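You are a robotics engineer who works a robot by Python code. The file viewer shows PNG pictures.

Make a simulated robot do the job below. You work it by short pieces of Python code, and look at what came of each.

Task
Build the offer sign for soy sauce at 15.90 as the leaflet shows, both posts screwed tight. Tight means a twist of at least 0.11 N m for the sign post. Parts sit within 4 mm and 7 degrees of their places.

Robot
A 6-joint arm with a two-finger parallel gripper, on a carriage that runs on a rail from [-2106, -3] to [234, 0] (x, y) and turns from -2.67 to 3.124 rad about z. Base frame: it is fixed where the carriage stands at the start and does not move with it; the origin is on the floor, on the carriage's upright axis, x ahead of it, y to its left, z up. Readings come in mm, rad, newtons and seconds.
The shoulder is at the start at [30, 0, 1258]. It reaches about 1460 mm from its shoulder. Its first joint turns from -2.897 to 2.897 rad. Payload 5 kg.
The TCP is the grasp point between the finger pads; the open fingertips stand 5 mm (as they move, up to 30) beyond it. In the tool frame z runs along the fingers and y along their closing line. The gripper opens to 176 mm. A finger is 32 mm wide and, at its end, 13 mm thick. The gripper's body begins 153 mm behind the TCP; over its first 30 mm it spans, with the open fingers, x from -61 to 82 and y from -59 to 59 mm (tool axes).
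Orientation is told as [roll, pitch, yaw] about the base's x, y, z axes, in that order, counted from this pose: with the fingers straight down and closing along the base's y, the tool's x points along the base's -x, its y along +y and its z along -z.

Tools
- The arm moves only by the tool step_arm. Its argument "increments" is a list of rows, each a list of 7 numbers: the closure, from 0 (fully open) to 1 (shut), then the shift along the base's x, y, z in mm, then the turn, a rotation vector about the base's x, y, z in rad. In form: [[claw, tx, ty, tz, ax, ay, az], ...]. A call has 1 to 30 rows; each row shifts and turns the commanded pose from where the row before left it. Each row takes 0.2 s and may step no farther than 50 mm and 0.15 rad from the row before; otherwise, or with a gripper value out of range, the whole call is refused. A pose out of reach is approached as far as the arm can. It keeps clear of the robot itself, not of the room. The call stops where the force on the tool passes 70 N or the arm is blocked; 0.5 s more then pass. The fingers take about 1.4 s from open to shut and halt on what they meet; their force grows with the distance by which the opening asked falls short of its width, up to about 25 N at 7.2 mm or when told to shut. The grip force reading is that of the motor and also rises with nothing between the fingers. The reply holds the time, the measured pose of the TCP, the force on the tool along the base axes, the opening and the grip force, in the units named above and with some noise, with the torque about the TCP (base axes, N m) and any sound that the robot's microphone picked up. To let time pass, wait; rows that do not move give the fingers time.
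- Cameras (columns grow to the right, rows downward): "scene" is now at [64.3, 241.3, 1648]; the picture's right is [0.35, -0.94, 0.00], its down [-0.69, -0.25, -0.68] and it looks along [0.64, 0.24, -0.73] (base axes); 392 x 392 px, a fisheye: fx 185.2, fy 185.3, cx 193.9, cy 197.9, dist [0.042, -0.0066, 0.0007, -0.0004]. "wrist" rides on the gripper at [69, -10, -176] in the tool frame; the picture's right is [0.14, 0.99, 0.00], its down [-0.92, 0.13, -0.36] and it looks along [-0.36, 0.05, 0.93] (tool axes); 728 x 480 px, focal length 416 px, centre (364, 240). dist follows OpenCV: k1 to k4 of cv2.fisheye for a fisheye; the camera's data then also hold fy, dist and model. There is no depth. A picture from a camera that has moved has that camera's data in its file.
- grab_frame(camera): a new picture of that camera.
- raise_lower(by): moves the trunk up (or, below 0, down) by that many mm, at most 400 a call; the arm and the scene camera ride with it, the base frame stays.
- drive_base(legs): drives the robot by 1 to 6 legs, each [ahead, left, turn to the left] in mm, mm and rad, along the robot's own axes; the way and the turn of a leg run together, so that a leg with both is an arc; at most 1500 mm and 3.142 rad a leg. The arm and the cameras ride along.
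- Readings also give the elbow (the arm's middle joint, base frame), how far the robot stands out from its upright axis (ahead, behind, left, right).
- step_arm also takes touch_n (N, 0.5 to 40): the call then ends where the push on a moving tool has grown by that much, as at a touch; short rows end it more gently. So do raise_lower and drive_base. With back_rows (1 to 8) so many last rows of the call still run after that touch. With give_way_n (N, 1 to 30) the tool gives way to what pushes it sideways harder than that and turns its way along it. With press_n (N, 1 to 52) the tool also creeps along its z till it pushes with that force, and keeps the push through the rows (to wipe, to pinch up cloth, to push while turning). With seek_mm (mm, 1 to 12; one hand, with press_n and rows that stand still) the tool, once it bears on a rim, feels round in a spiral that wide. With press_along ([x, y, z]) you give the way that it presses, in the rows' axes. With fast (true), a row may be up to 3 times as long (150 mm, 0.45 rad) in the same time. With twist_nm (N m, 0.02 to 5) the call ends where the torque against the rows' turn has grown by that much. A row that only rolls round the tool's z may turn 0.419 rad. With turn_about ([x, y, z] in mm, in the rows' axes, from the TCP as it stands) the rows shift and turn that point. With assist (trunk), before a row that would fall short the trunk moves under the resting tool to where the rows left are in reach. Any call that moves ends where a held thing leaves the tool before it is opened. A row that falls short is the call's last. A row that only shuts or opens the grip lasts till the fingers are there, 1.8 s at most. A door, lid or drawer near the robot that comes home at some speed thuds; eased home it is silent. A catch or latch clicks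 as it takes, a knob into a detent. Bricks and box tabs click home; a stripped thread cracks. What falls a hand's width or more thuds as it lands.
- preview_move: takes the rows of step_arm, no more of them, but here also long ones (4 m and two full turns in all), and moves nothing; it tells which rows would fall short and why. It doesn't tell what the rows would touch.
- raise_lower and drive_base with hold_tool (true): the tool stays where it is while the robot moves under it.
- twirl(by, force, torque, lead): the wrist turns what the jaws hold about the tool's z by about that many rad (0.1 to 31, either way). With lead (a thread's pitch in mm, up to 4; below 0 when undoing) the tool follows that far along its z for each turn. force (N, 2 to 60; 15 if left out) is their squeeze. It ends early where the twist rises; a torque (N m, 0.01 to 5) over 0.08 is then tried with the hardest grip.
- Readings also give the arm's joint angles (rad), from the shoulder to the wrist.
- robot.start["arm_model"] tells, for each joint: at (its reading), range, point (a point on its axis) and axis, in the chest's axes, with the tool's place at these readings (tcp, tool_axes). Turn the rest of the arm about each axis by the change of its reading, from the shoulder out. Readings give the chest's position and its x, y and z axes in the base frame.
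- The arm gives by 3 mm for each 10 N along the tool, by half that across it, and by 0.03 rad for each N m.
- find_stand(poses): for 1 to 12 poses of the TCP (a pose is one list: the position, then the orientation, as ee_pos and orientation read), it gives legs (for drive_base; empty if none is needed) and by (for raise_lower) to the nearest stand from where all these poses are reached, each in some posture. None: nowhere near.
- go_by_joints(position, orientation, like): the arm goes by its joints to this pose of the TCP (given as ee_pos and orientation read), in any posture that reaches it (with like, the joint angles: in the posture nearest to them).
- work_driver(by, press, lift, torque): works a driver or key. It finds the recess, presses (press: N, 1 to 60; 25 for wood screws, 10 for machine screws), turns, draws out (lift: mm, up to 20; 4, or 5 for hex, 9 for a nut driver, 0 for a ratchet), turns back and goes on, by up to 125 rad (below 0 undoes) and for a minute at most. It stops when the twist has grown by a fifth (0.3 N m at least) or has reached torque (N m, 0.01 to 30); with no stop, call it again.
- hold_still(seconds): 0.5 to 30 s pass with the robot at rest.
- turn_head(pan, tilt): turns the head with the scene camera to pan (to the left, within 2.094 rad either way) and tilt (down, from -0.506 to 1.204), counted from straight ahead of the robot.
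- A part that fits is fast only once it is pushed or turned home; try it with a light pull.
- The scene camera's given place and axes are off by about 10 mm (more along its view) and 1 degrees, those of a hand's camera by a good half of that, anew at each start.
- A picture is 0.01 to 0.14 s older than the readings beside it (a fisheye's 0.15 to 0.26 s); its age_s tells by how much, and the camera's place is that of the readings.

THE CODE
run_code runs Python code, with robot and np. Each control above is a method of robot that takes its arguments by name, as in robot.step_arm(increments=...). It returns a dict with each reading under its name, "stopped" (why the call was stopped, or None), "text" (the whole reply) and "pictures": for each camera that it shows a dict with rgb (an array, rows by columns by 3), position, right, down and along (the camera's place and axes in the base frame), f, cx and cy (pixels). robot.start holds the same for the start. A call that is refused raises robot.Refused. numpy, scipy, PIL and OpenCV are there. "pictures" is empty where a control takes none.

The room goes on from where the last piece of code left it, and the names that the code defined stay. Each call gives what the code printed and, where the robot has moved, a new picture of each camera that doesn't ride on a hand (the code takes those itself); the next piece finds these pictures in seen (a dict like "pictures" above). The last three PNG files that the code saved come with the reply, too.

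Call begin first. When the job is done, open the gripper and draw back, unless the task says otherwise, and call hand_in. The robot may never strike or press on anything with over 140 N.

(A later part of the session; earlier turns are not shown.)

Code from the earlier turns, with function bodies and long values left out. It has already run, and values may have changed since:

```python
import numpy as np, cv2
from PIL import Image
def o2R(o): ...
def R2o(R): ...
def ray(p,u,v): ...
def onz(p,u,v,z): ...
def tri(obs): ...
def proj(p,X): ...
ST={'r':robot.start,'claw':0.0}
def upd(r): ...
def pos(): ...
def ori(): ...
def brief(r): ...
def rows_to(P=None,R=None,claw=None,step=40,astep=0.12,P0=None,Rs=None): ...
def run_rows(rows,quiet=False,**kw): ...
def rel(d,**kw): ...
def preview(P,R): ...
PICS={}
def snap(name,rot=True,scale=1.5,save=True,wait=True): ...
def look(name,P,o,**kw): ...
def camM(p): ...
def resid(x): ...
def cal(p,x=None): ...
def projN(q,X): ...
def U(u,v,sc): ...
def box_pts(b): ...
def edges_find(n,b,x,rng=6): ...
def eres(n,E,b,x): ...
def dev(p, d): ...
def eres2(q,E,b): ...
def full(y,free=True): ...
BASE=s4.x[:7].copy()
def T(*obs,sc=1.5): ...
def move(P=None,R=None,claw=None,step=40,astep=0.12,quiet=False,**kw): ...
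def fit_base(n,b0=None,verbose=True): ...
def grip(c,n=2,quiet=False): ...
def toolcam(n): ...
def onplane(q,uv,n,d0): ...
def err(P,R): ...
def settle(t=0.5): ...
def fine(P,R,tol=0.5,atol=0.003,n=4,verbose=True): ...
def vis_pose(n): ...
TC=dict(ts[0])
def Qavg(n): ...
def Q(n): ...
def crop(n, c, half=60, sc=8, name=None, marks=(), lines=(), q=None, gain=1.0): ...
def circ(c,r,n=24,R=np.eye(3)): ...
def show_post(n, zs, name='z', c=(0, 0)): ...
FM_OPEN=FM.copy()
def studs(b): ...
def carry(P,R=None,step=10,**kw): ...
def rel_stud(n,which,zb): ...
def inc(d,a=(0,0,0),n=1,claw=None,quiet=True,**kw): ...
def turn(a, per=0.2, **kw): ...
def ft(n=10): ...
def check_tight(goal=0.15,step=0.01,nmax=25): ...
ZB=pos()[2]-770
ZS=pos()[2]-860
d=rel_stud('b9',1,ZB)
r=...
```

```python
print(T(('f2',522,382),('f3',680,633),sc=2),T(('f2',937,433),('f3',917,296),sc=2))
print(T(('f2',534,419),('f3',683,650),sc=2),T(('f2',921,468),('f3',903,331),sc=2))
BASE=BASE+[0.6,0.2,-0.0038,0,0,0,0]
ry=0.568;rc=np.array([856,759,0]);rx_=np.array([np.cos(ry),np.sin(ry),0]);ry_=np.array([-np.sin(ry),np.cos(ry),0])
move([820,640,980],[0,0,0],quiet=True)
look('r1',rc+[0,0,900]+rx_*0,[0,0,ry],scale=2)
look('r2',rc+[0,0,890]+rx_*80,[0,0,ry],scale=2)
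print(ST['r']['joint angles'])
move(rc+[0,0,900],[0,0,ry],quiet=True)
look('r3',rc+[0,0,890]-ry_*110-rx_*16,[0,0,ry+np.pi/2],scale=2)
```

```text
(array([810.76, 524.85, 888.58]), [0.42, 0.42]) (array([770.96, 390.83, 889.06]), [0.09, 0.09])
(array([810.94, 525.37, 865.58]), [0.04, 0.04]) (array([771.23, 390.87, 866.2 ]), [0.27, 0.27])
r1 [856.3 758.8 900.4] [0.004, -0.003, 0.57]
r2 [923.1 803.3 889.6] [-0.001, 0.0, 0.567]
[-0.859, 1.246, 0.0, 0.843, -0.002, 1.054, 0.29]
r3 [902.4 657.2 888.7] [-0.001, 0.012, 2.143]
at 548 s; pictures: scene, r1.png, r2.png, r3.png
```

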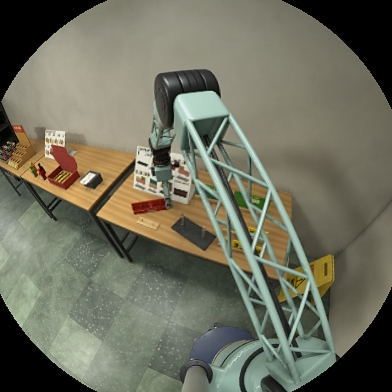

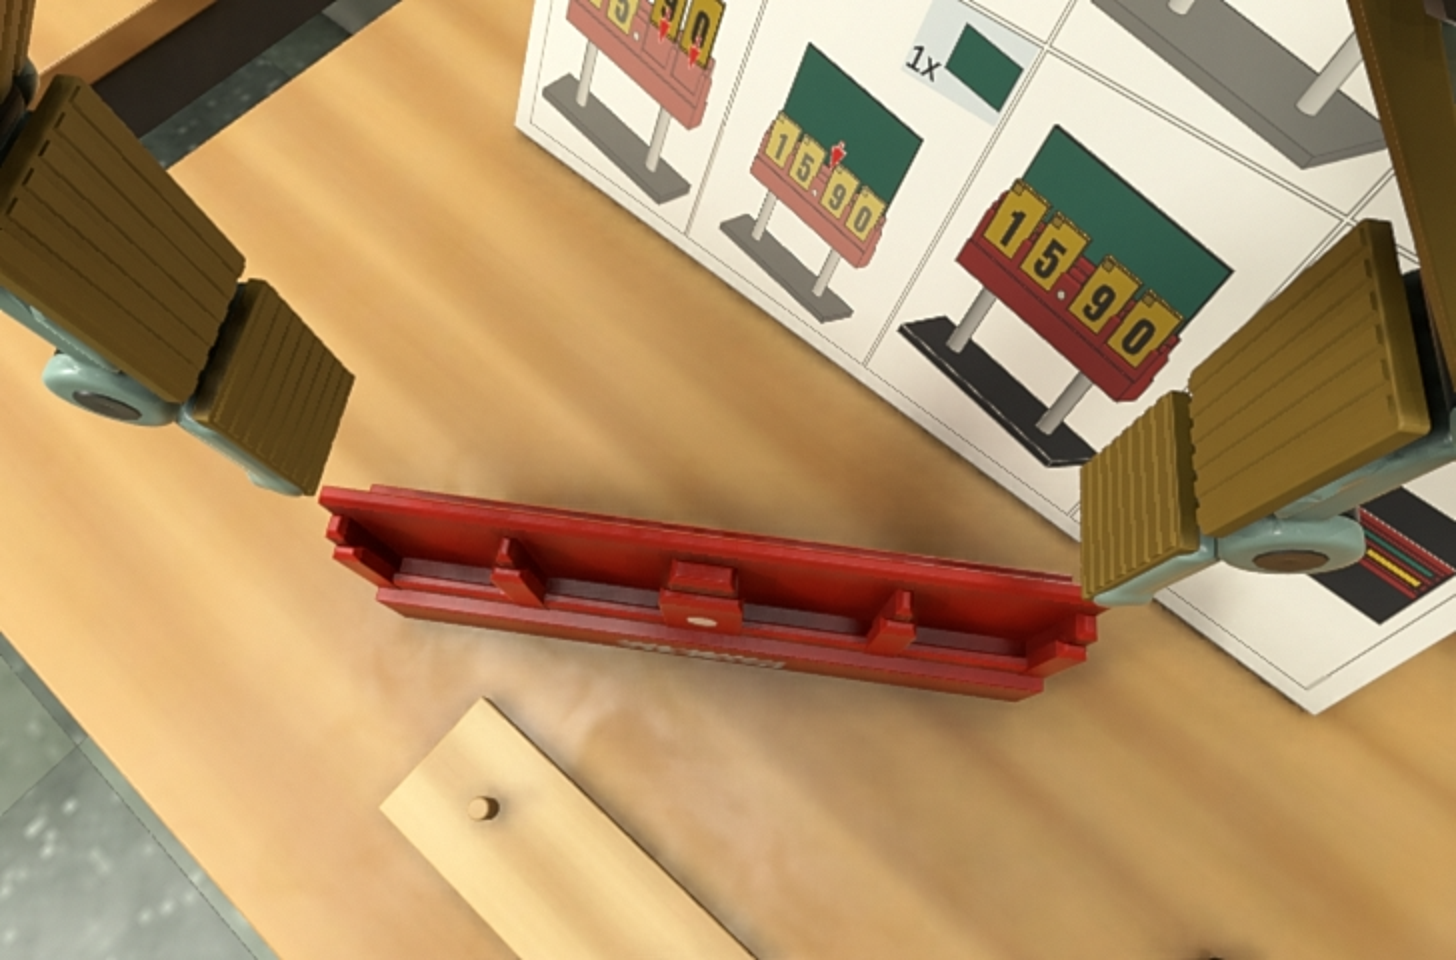

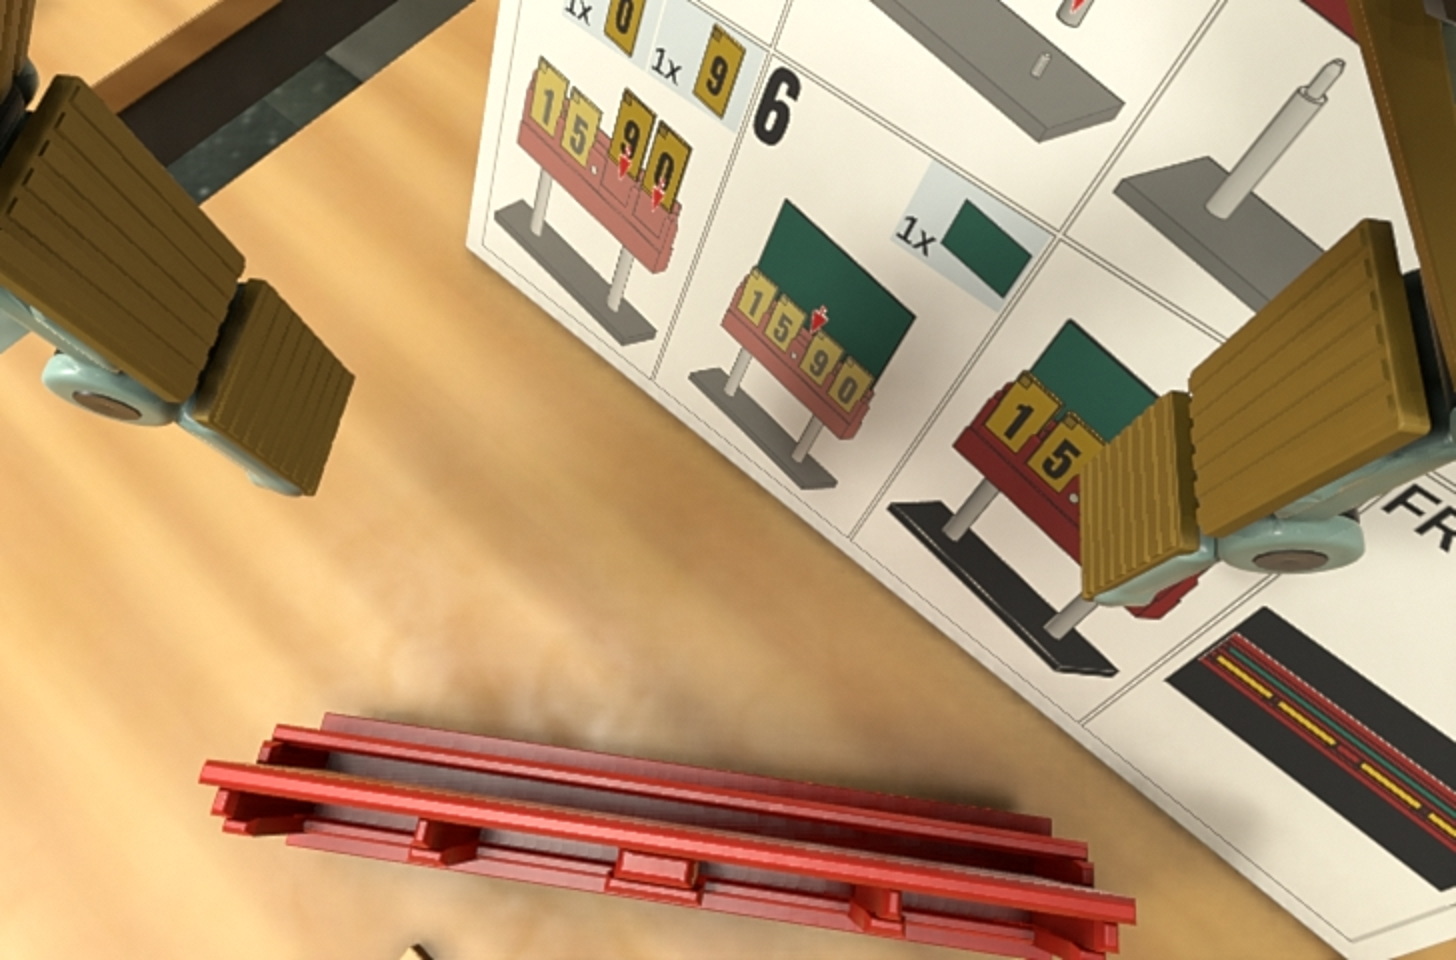

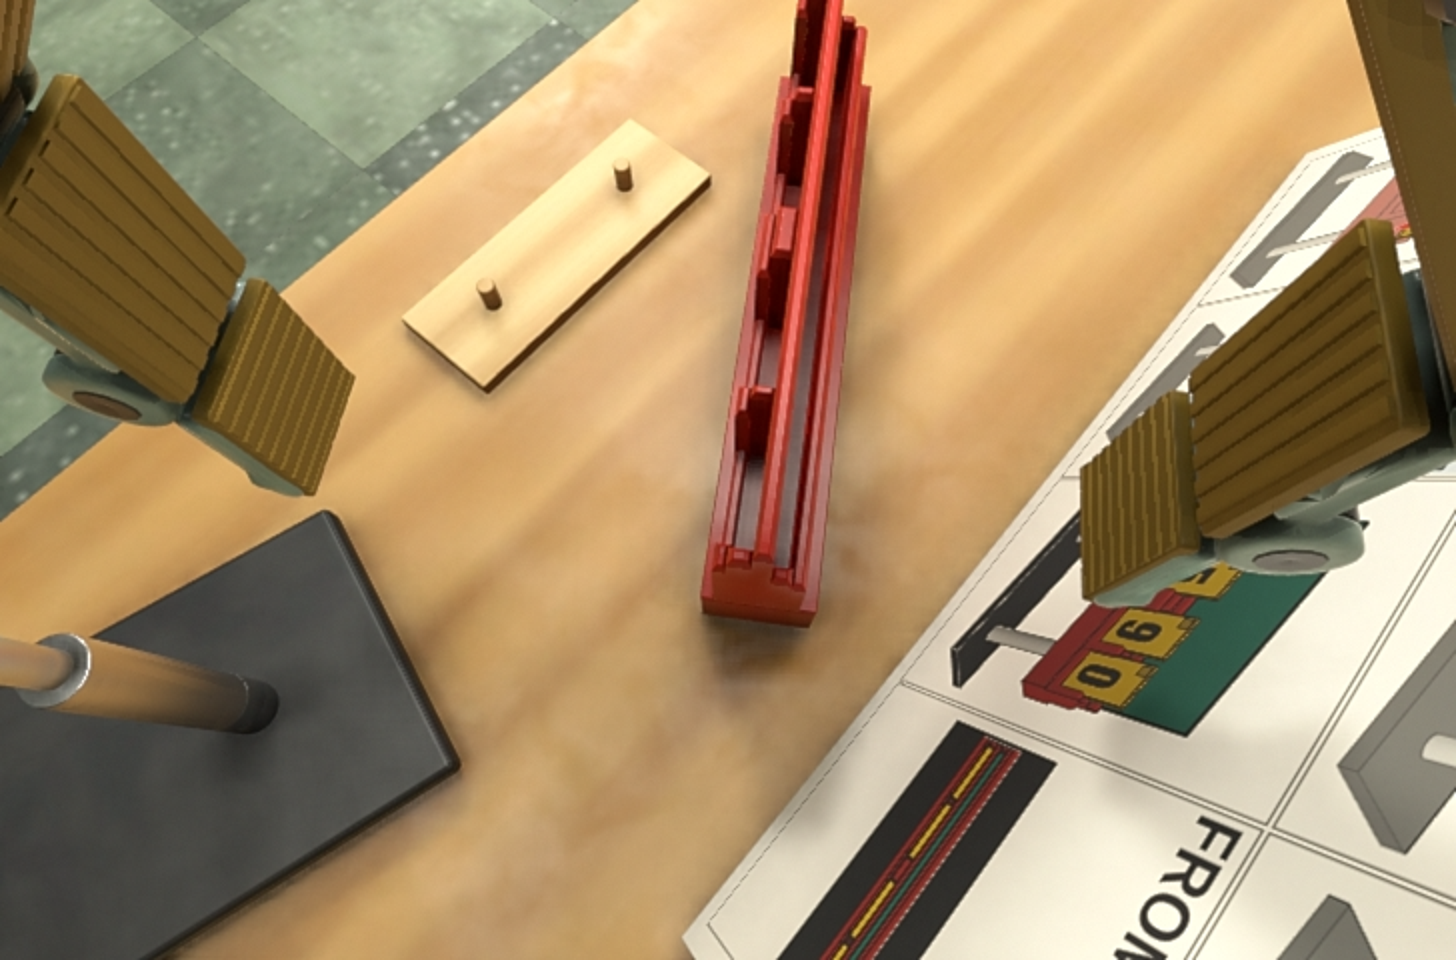

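```python
move(pos()+[-60,0,70],quiet=True,step=20)
from PIL import ImageDraw
def rect(n,O,a,b,ra,rb,sc=10,gain=1.0,grid=5,q=None,lab=True):
    # picture n laid on the plane O + s*a + t*b; s to the right, t upward
    q=Q(n) if q is None else q
    s=np.arange(ra[0],ra[1],1/sc)+.5/sc;t=np.arange(rb[1],rb[0],-1/sc)-.5/sc
    S,T_=np.meshgrid(s,t);P=np.array(O,float)+S.reshape(-1,1)*np.array(a)+T_.reshape(-1,1)*np.array(b)
    uv=projN(q,P)-0.5
    out=cv2.remap(PICS[n]['rgb'],uv[:,0].reshape(S.shape).astype(np.float32),uv[:,1].reshape(S.shape).astype(np.float32),cv2.INTER_CUBIC)
    im=Image.fromarray((255*np.clip(out/255.*gain,0,1)**(0.75 if gain>1 else 1)).astype(np.uint8));d=ImageDraw.Draw(im)
    for v in range(int(np.ceil(ra[0]/grid))*grid,int(ra[1])+1,grid):
        x_=(v-ra[0])*sc;d.line([x_,0,x_,7],fill='cyan');d.line([x_,im.size[1]-7,x_,im.size[1]],fill='cyan')
        if v%(2*grid)==0:d.text((x_-4,8),str(v),fill='cyan')
    for v in range(int(np.ceil(rb[0]/grid))*grid,int(rb[1])+1,grid):
        y_=(rb[1]-v)*sc;d.line([0,y_,7,y_],fill='cyan');d.line([im.size[0]-7,y_,im.size[0],y_],fill='cyan');d.text((9,y_-5),str(v),fill='cyan')
    d.text((40,22),n,fill='white')
    return im
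def hcat(ims,name=None):
    W=sum(i.size[0] for i in ims)+4*len(ims);H=max(i.size[1] for i in ims);o=Image.new('RGB',(W,H));x_=0
    for i in ims:o.paste(i,(x_,0));x_+=i.size[0]+4
    if name:o.save(name+'.png')
    return o
def vcat(ims,name=None):
    H=sum(i.size[1] for i in ims)+4*len(ims);W=max(i.size[0] for i in ims);o=Image.new('RGB',(W,H));y_=0
    for i in ims:o.paste(i,(0,y_));y_+=i.size[1]+4
    if name:o.save(name+'.png')
    return o
Z=np.array([0,0,1.])
RO=np.array([856.6,759.7,764.5])
hcat([rect(n,RO-116*ry_,rx_,Z,(-28,28),(-5,92),sc=9,gain=1.5) for n in('r3','c4','c7')],'z1')
vcat([rect(n,RO+83.5*Z,-ry_,rx_,(-125,125),(-22,22),sc=6,gain=1.3) for n in('r1','r2','p4')],'z2')
vcat([rect(n,RO-14*rx_,-ry_,Z,(-125,125),(-5,90),sc=6,gain=1.3) for n in('p1','a2')],'z3')
```

```text
at 550 s; pictures: scene, z1.png, z2.png, z3.png
```

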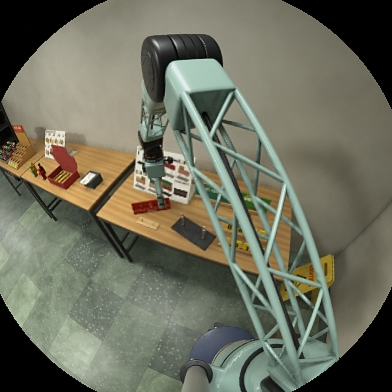

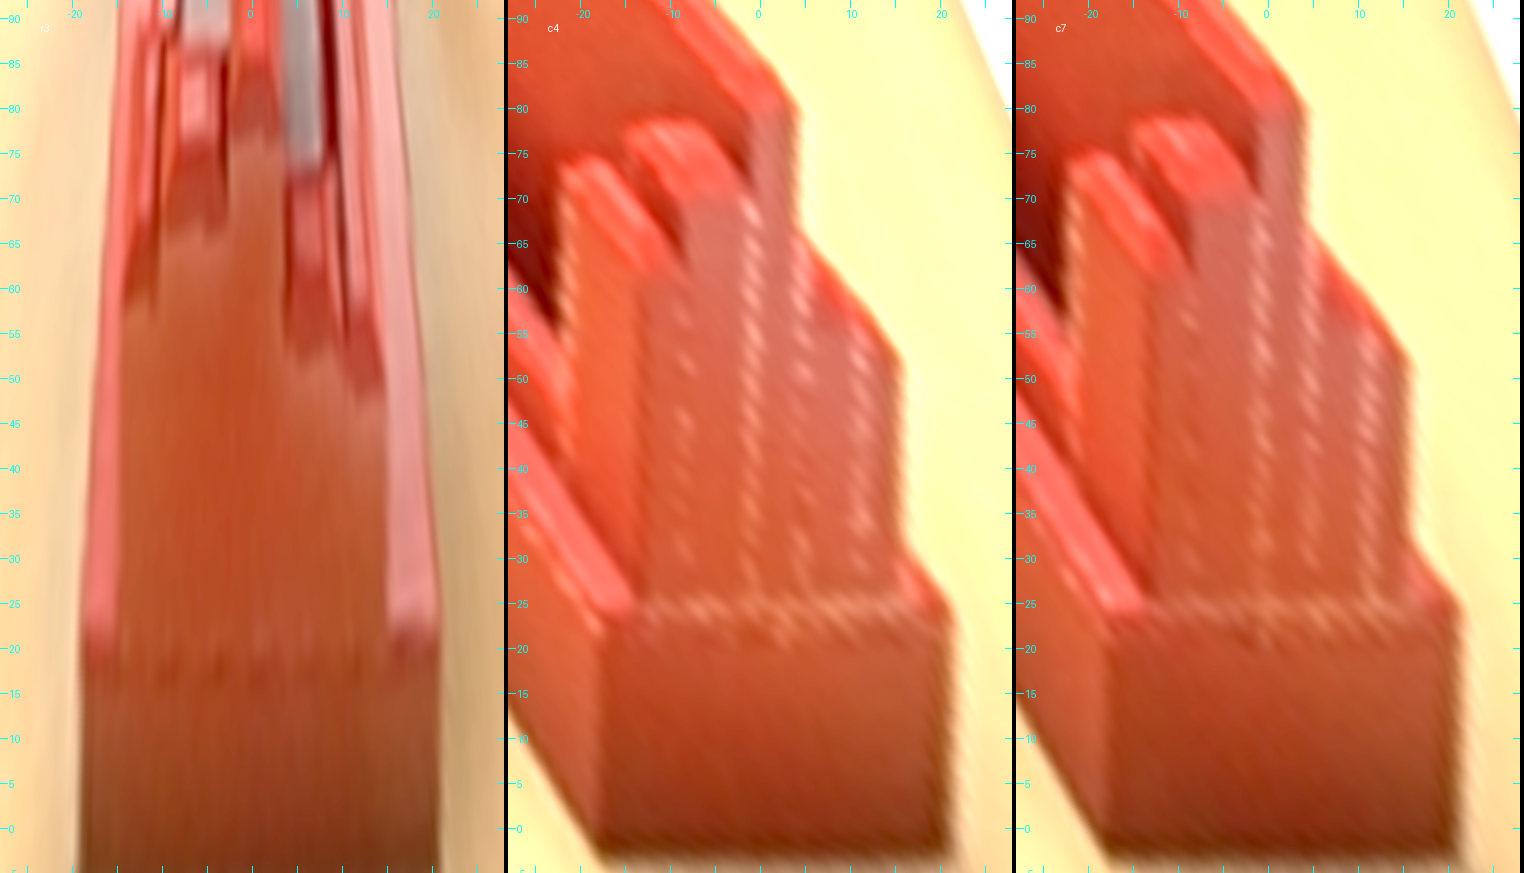

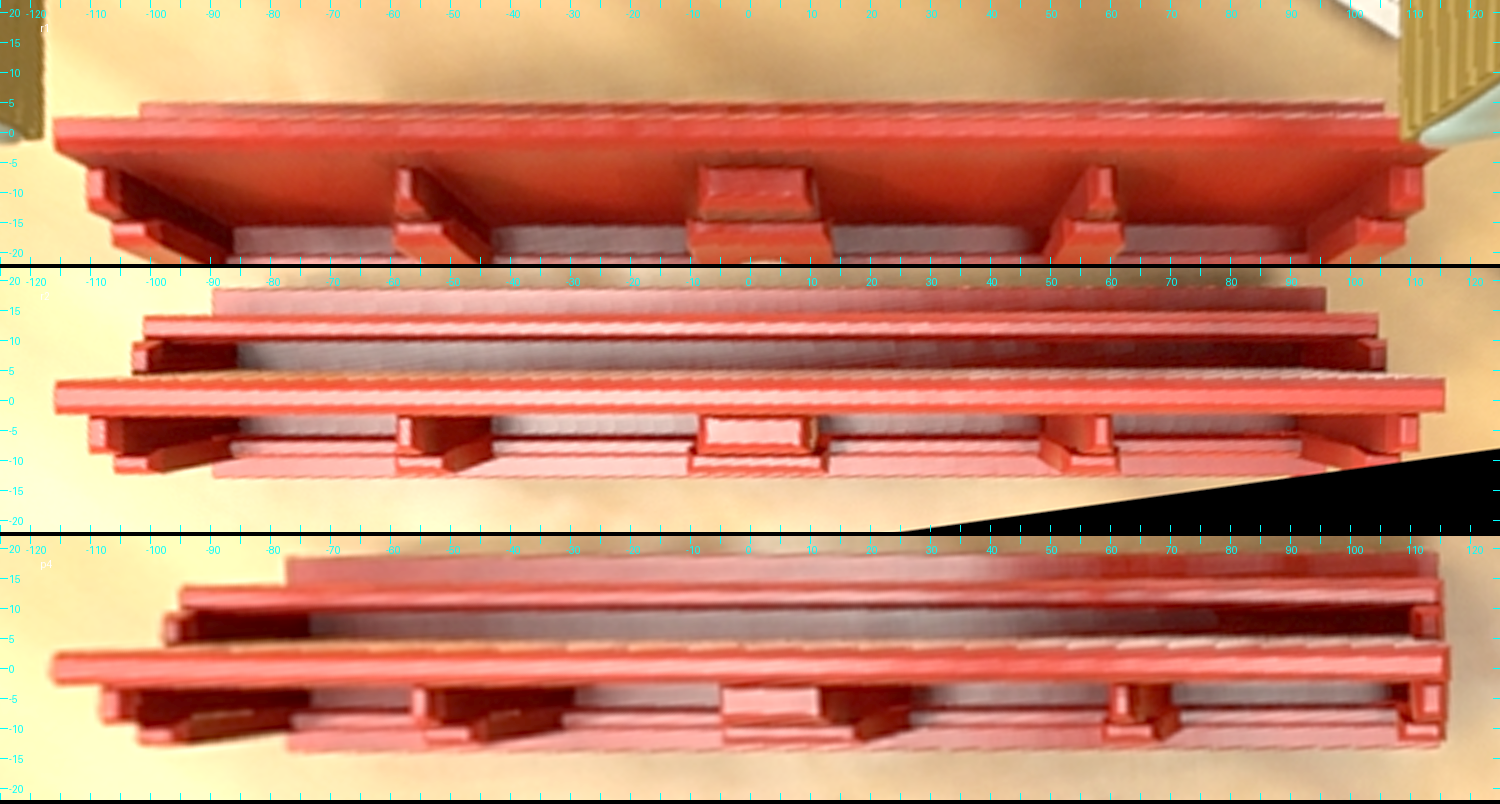

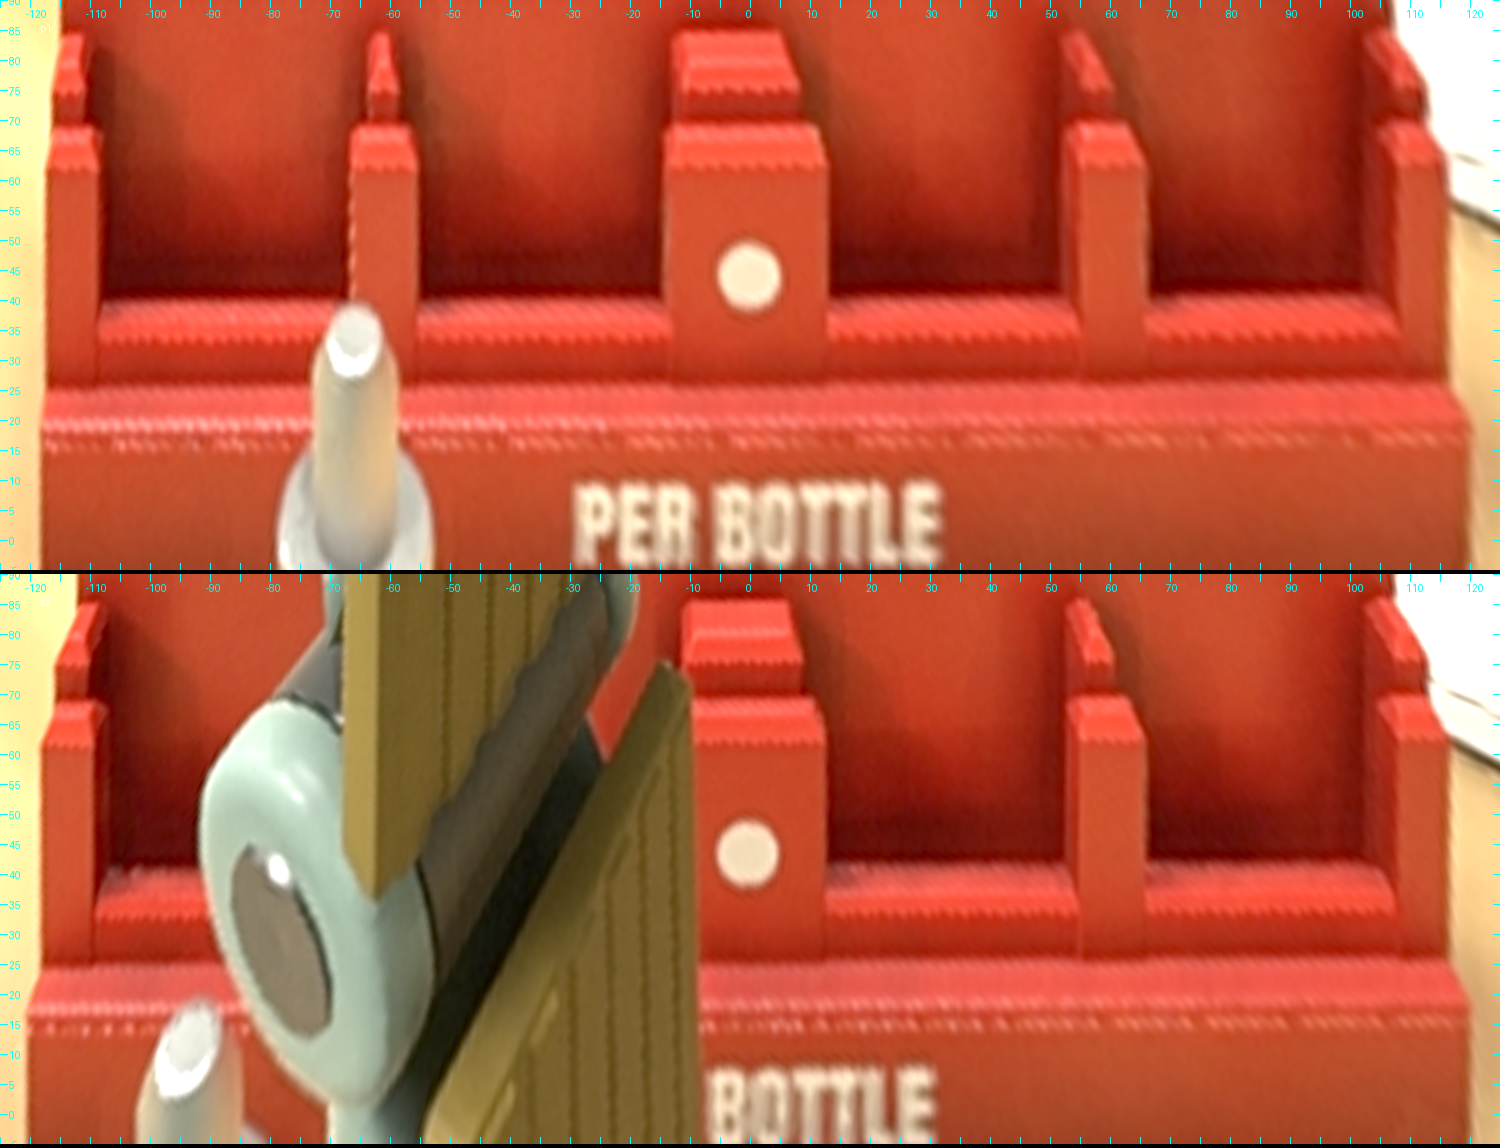

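```python
RO=RO+0.4*rx_;ry=0.570;rx_=np.array([np.cos(ry),np.sin(ry),0]);ry_=np.array([-np.sin(ry),np.cos(ry),0])
grip(0.68,2,quiet=True)
move([830,700,960],[0,0,ry-np.pi/2],quiet=True)
move(RO+[0,0,140],[0,0,ry-np.pi/2],quiet=True,step=25);settle()
snap('r4',scale=2);print(pos(),ST['r']['orientation'])
move(RO+[0,0,90],[0,0,ry-np.pi/2],quiet=True,step=10,touch_n=6);settle()
snap('r5',scale=2);print(pos(),ST['r']['orientation'])
vcat([rect(n,RO+83.5*Z,-ry_,rx_,(-125,125),(-22,22),sc=6,gain=1.3) for n in('r4','r5')],'z2')
```

```text
t 555.2 pos [832.8, 683.3, 958.4] ori [0.039, 0.012, -2.364] F [0.2, 0.6, -0.4] T [-0.01, -0.03, -0.03] w 56.5 g 0.1 stop None
   >> out of reach, approached as far as the arm can: row 16 (row 16: joint 6 at its end (1 is at the shoulder); short by 2.0 mm and 0.087 rad)
   >> joints allow a turn about the tool's z of: [5.934, 0.0]
Traceback (most recent call last):
  File "code45", line 4, in <module>
    move([830,700,960],[0,0,ry-np.pi/2],quiet=True)
    ~~~~^^^^^^^^^^^^^^^^^^^^^^^^^^^^^^^^^^^^^^^^^^^
  File "code16", line 6, in move
    brief(r); raise RuntimeError('fell short')
              ^^^^^^^^^^^^^^^^^^^^^^^^^^^^^^^^
RuntimeError: fell short
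at 555 s; pictures: scene
```

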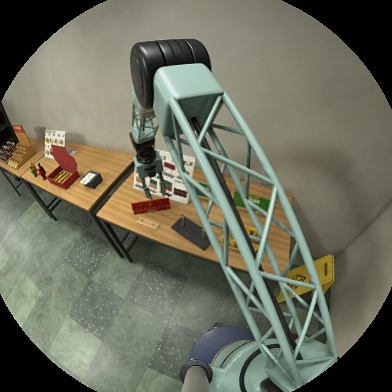

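```python
move([830,700,960],[0,0,3.0],quiet=True)
move([830,700,960],[0,0,ry+np.pi/2],quiet=True)
GY=ry+np.pi/2
move(RO+[0,0,140],[0,0,GY],quiet=True,step=25);settle()
snap('r4',scale=2);print(pos(),ST['r']['orientation'],ST['r']['joint angles'])
move(RO+[0,0,90],[0,0,GY],quiet=True,step=10,touch_n=6);settle()
snap('r5',scale=2);print(pos(),ST['r']['orientation'])
vcat([rect(n,RO+83.5*Z,-ry_,rx_,(-125,125),(-22,22),sc=6,gain=1.3) for n in('r4','r5')],'z2')
```

```text
[854.4 758.8 905.3] [0.001, -0.001, 2.144] [-0.883, 1.094, 0.0, 1.187, 0.0, 0.862, -1.262]
[856.3 760.3 855.2] [0.001, 0.001, 2.144]
at 565 s; pictures: scene, r4.png, r5.png, z2.png
```

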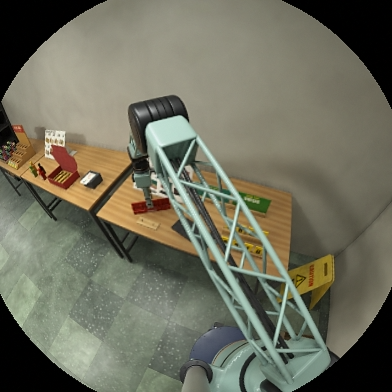

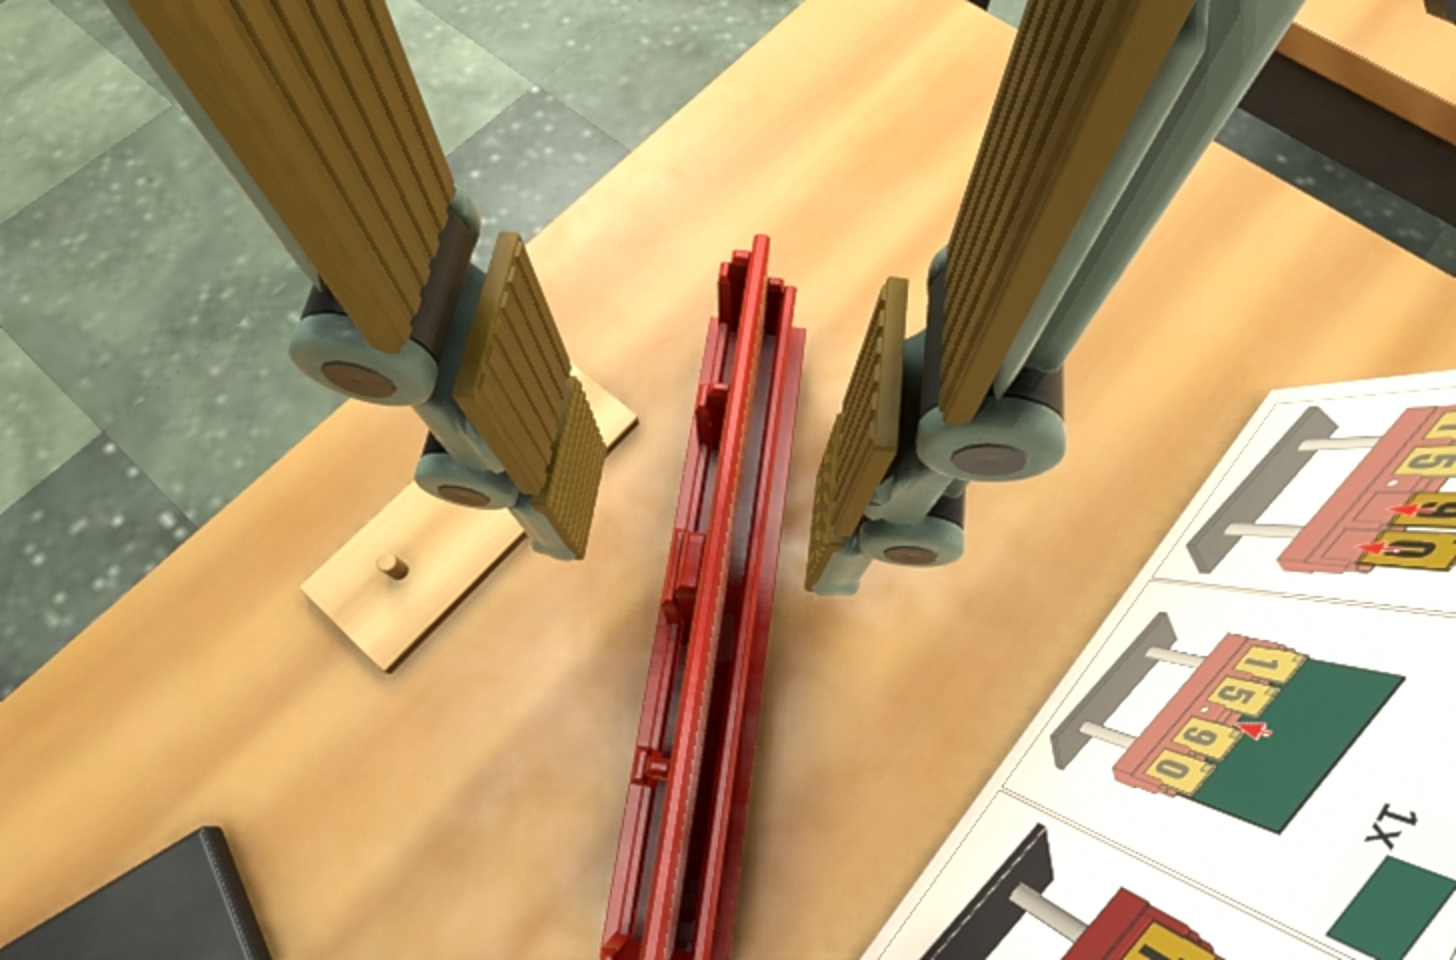

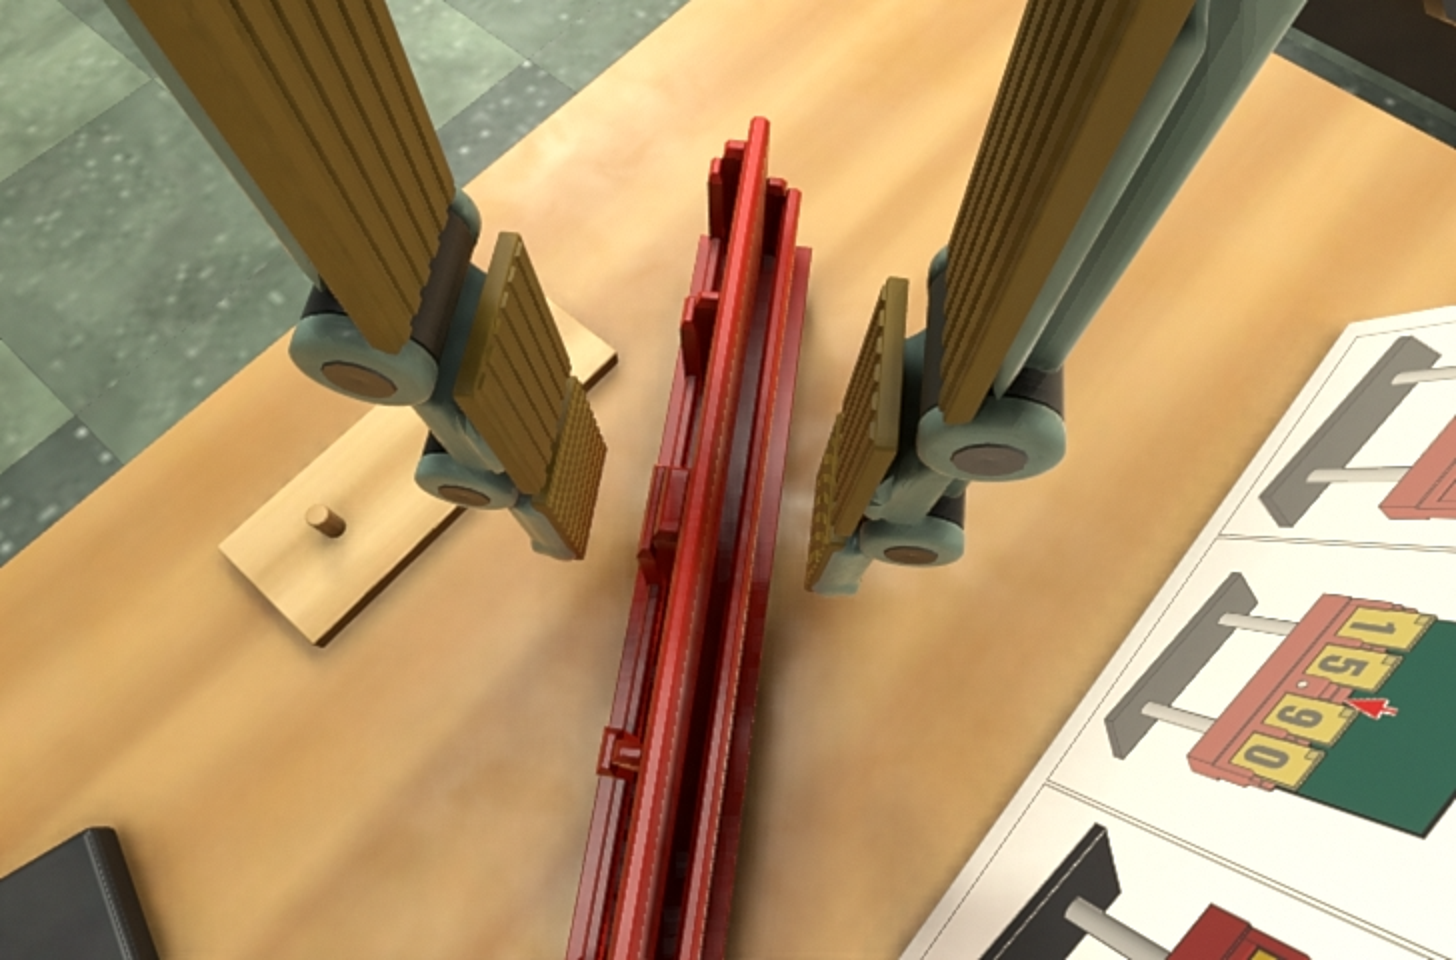

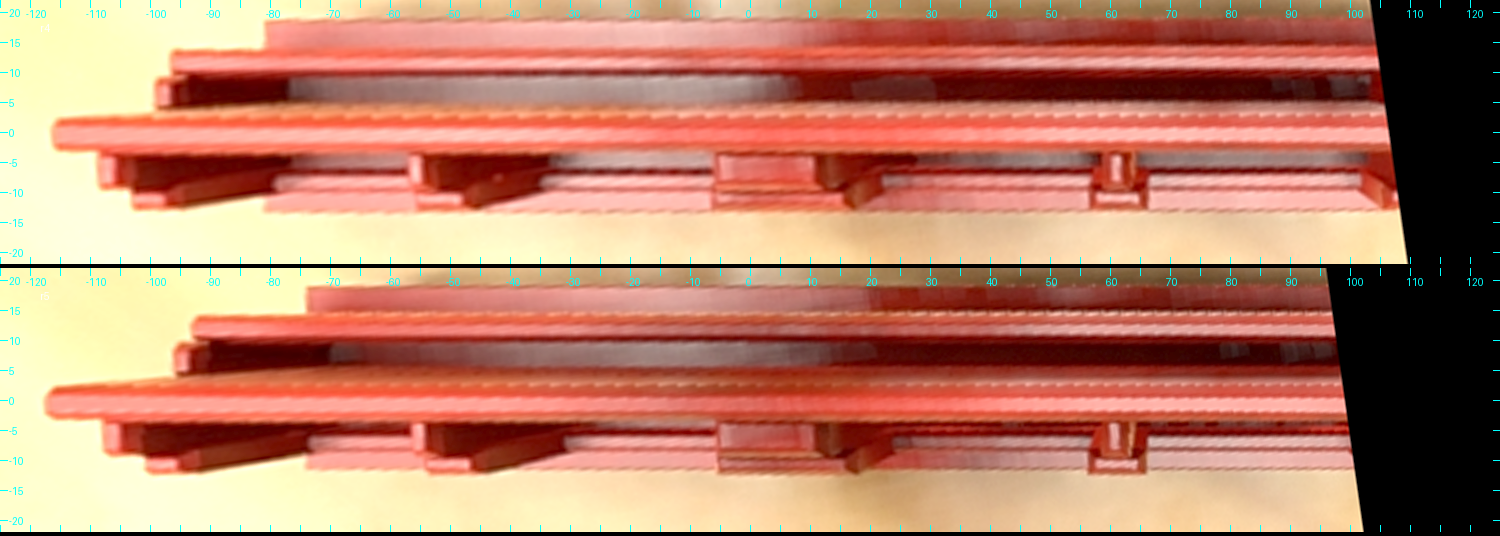

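```python
move(RO+[0,0,54]-0.5*ry_,[0,0,GY],quiet=True,step=6,touch_n=6);brief(settle())
grip(0.79,2,quiet=True);r=grip(1.0,4)
snap('r6',save=False);P_grab=pos();R_grab=ori()
carry(pos()+[0,0,12],step=3);print(ft(4))
snap('r7',scale=2)
# rail frame in tool frame: x_rail=-y_tool, y_rail=-x_tool, z_rail=-z_tool
def rect_tool(n,zt,ra=(-125,125),rb=(-22,22),**kw): return rect(n,[0,0,zt],[1,0,0],[0,-1,0],ra,rb,q=TC,**kw)
vcat([rect_tool('r6',54-83.5,sc=6,gain=1.3),rect_tool('r7',54-83.5,sc=6,gain=1.3),rect_tool('r7',54-75,sc=6,gain=1.3),rect_tool('r7',54-26,sc=6,gain=1.3)],'z2')
```

```text
t 567.3 pos [857.9, 759.5, 817.5] ori [0.002, 0.001, 2.134] F [-0.3, 0.2, 0.0] T [-0.01, -0.01, 0.01] w 56.5 g 0.1 stop None
   >> mean force: [0.05, 0.54, 0.49]
t 569.4 pos [857.8, 760.4, 818.8] ori [0.005, -0.001, 2.136] F [0.2, 0.2, 2.2] T [-0.24, -0.37, 0.03] w 29.0 g 24.1 stop None
   >> mean force: [-0.09, -0.22, 3.06]
   >> joints allow a turn about the tool's z of: [4.189, -1.745]
(array([ 0.15, -0.05, -2.48]), array([ 0.  , -0.01,  0.01]))
at 574 s; pictures: scene, r7.png, z2.png
```

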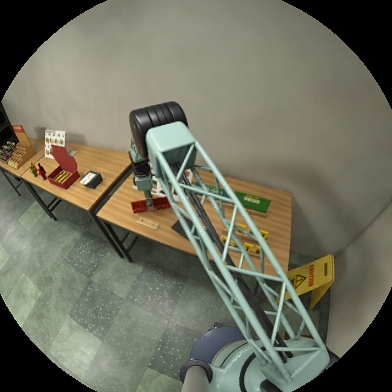

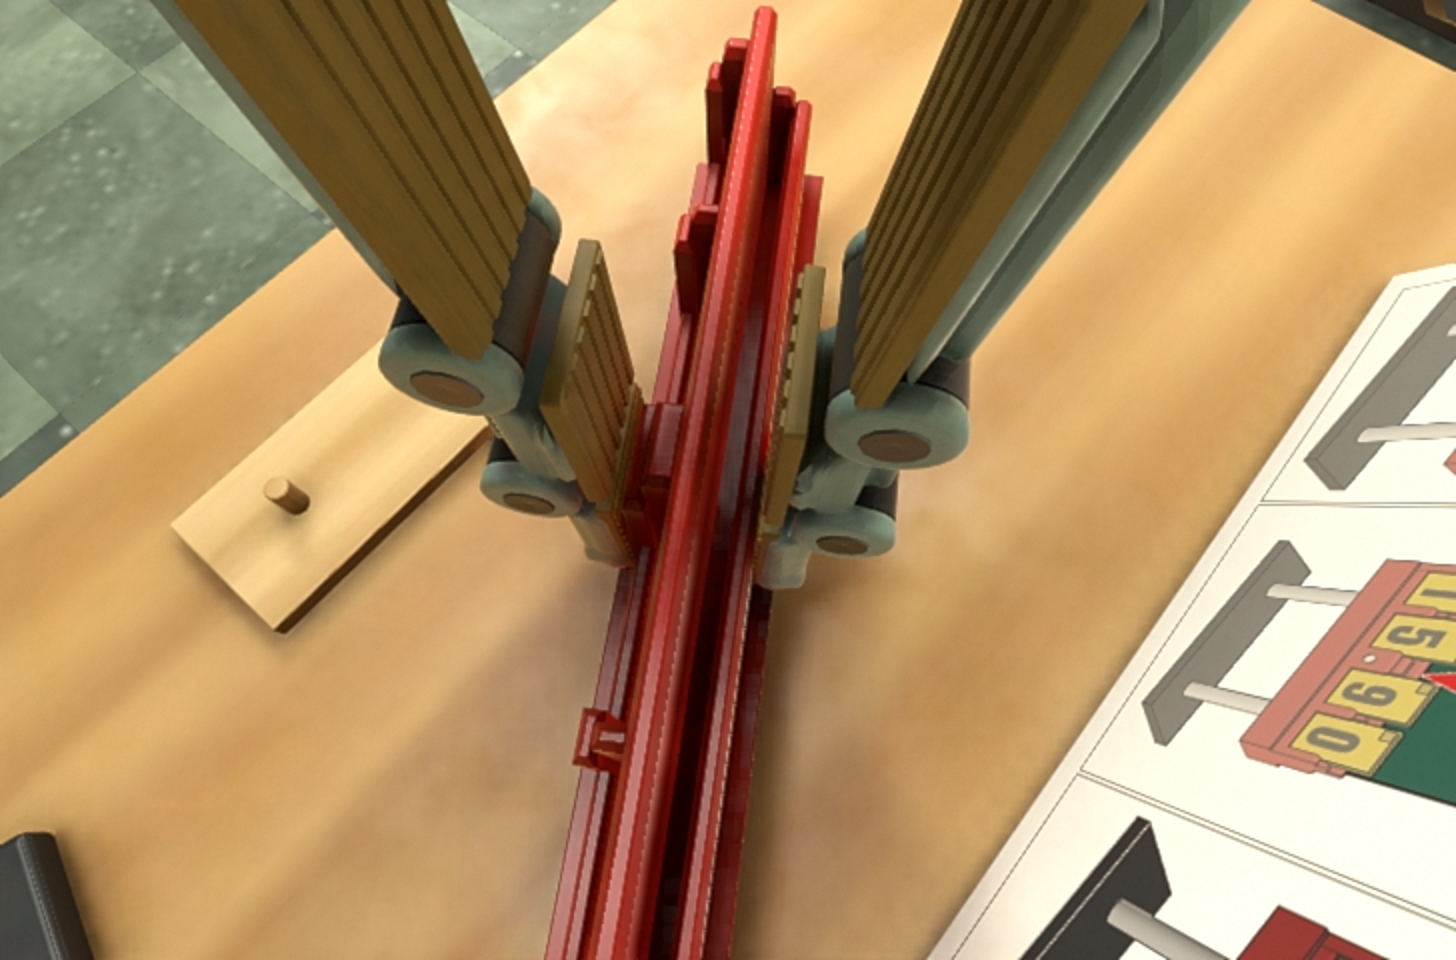

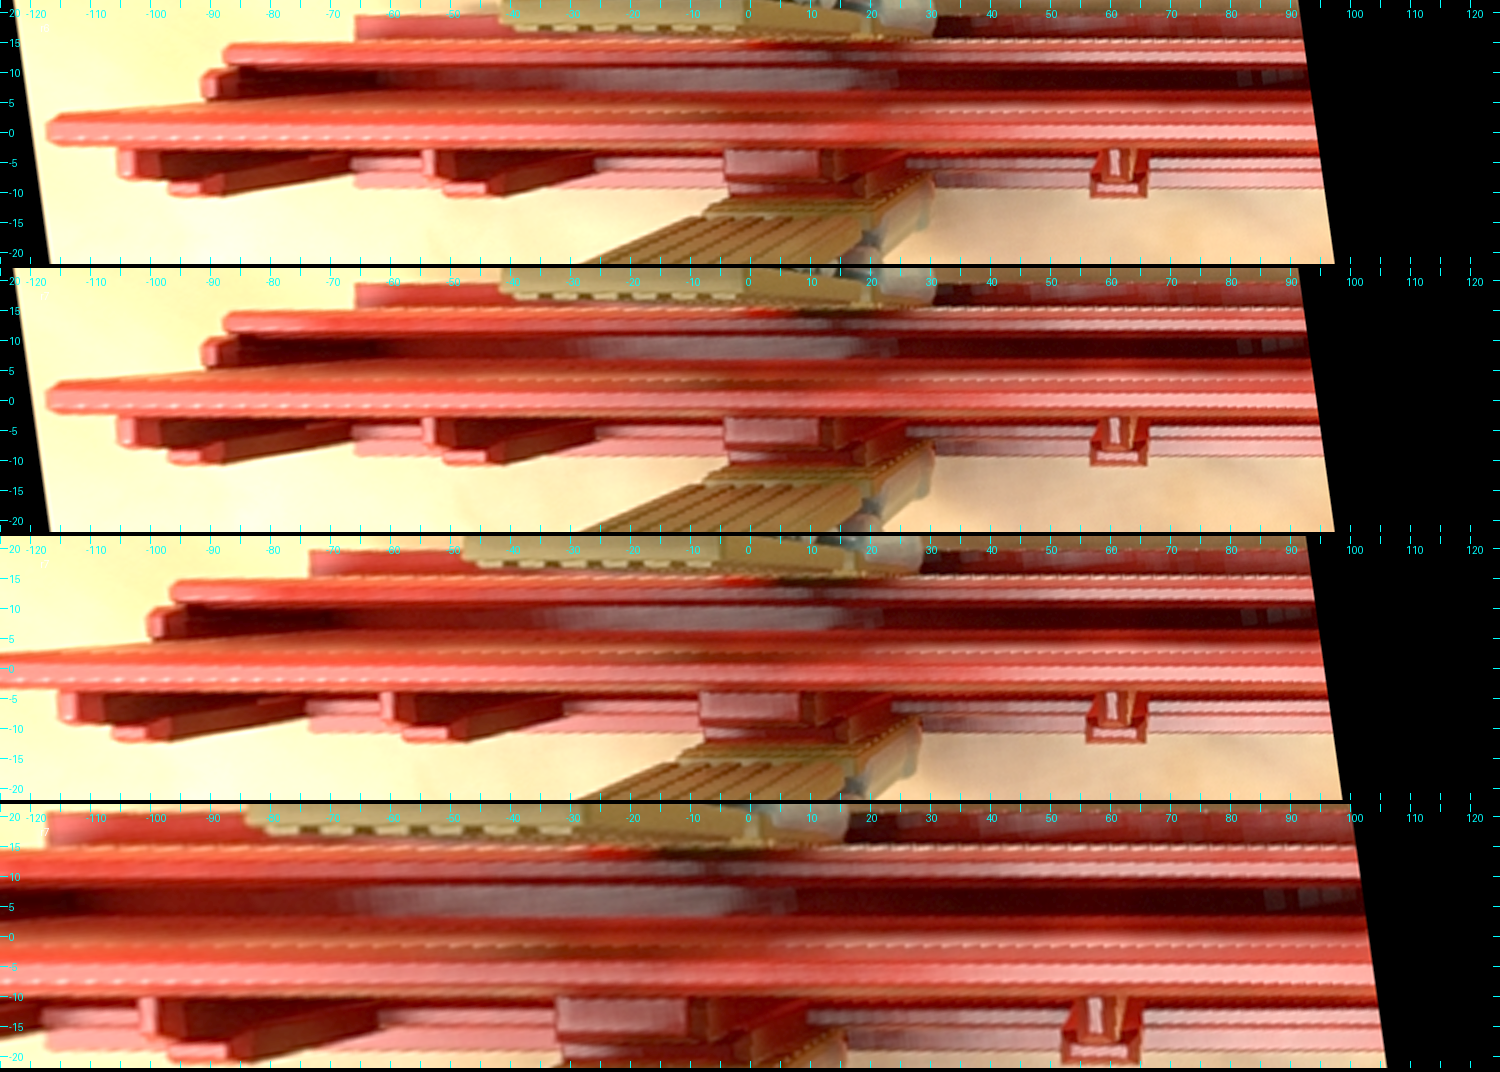

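```python
carry(pos()+[-10,0,125],step=8)
BY=BASE[2];bx_=np.array([np.cos(BY),np.sin(BY),0]);by_=np.array([-np.sin(BY),np.cos(BY),0]);BC=np.array([BASE[0],BASE[1],0])
carry(BC+[0,0,957]-0.6*bx_,[0,0,BY+np.pi/2],step=8);brief(settle())
snap('r8',scale=2)
vcat([rect_tool(n,54-75,sc=6,gain=1.3) for n in('r7','r8')],'z2')
```

```text
t 587.0 pos [789.5, 459.3, 957.0] ori [-0.002, 0.008, 1.289] F [0.1, 0.1, -2.3] T [0.01, -0.05, -0.03] w 29.0 g 23.6 stop None
   >> mean force: [0.27, 0.26, -2.43]
at 588 s; pictures: scene, r8.png, z2.png
```

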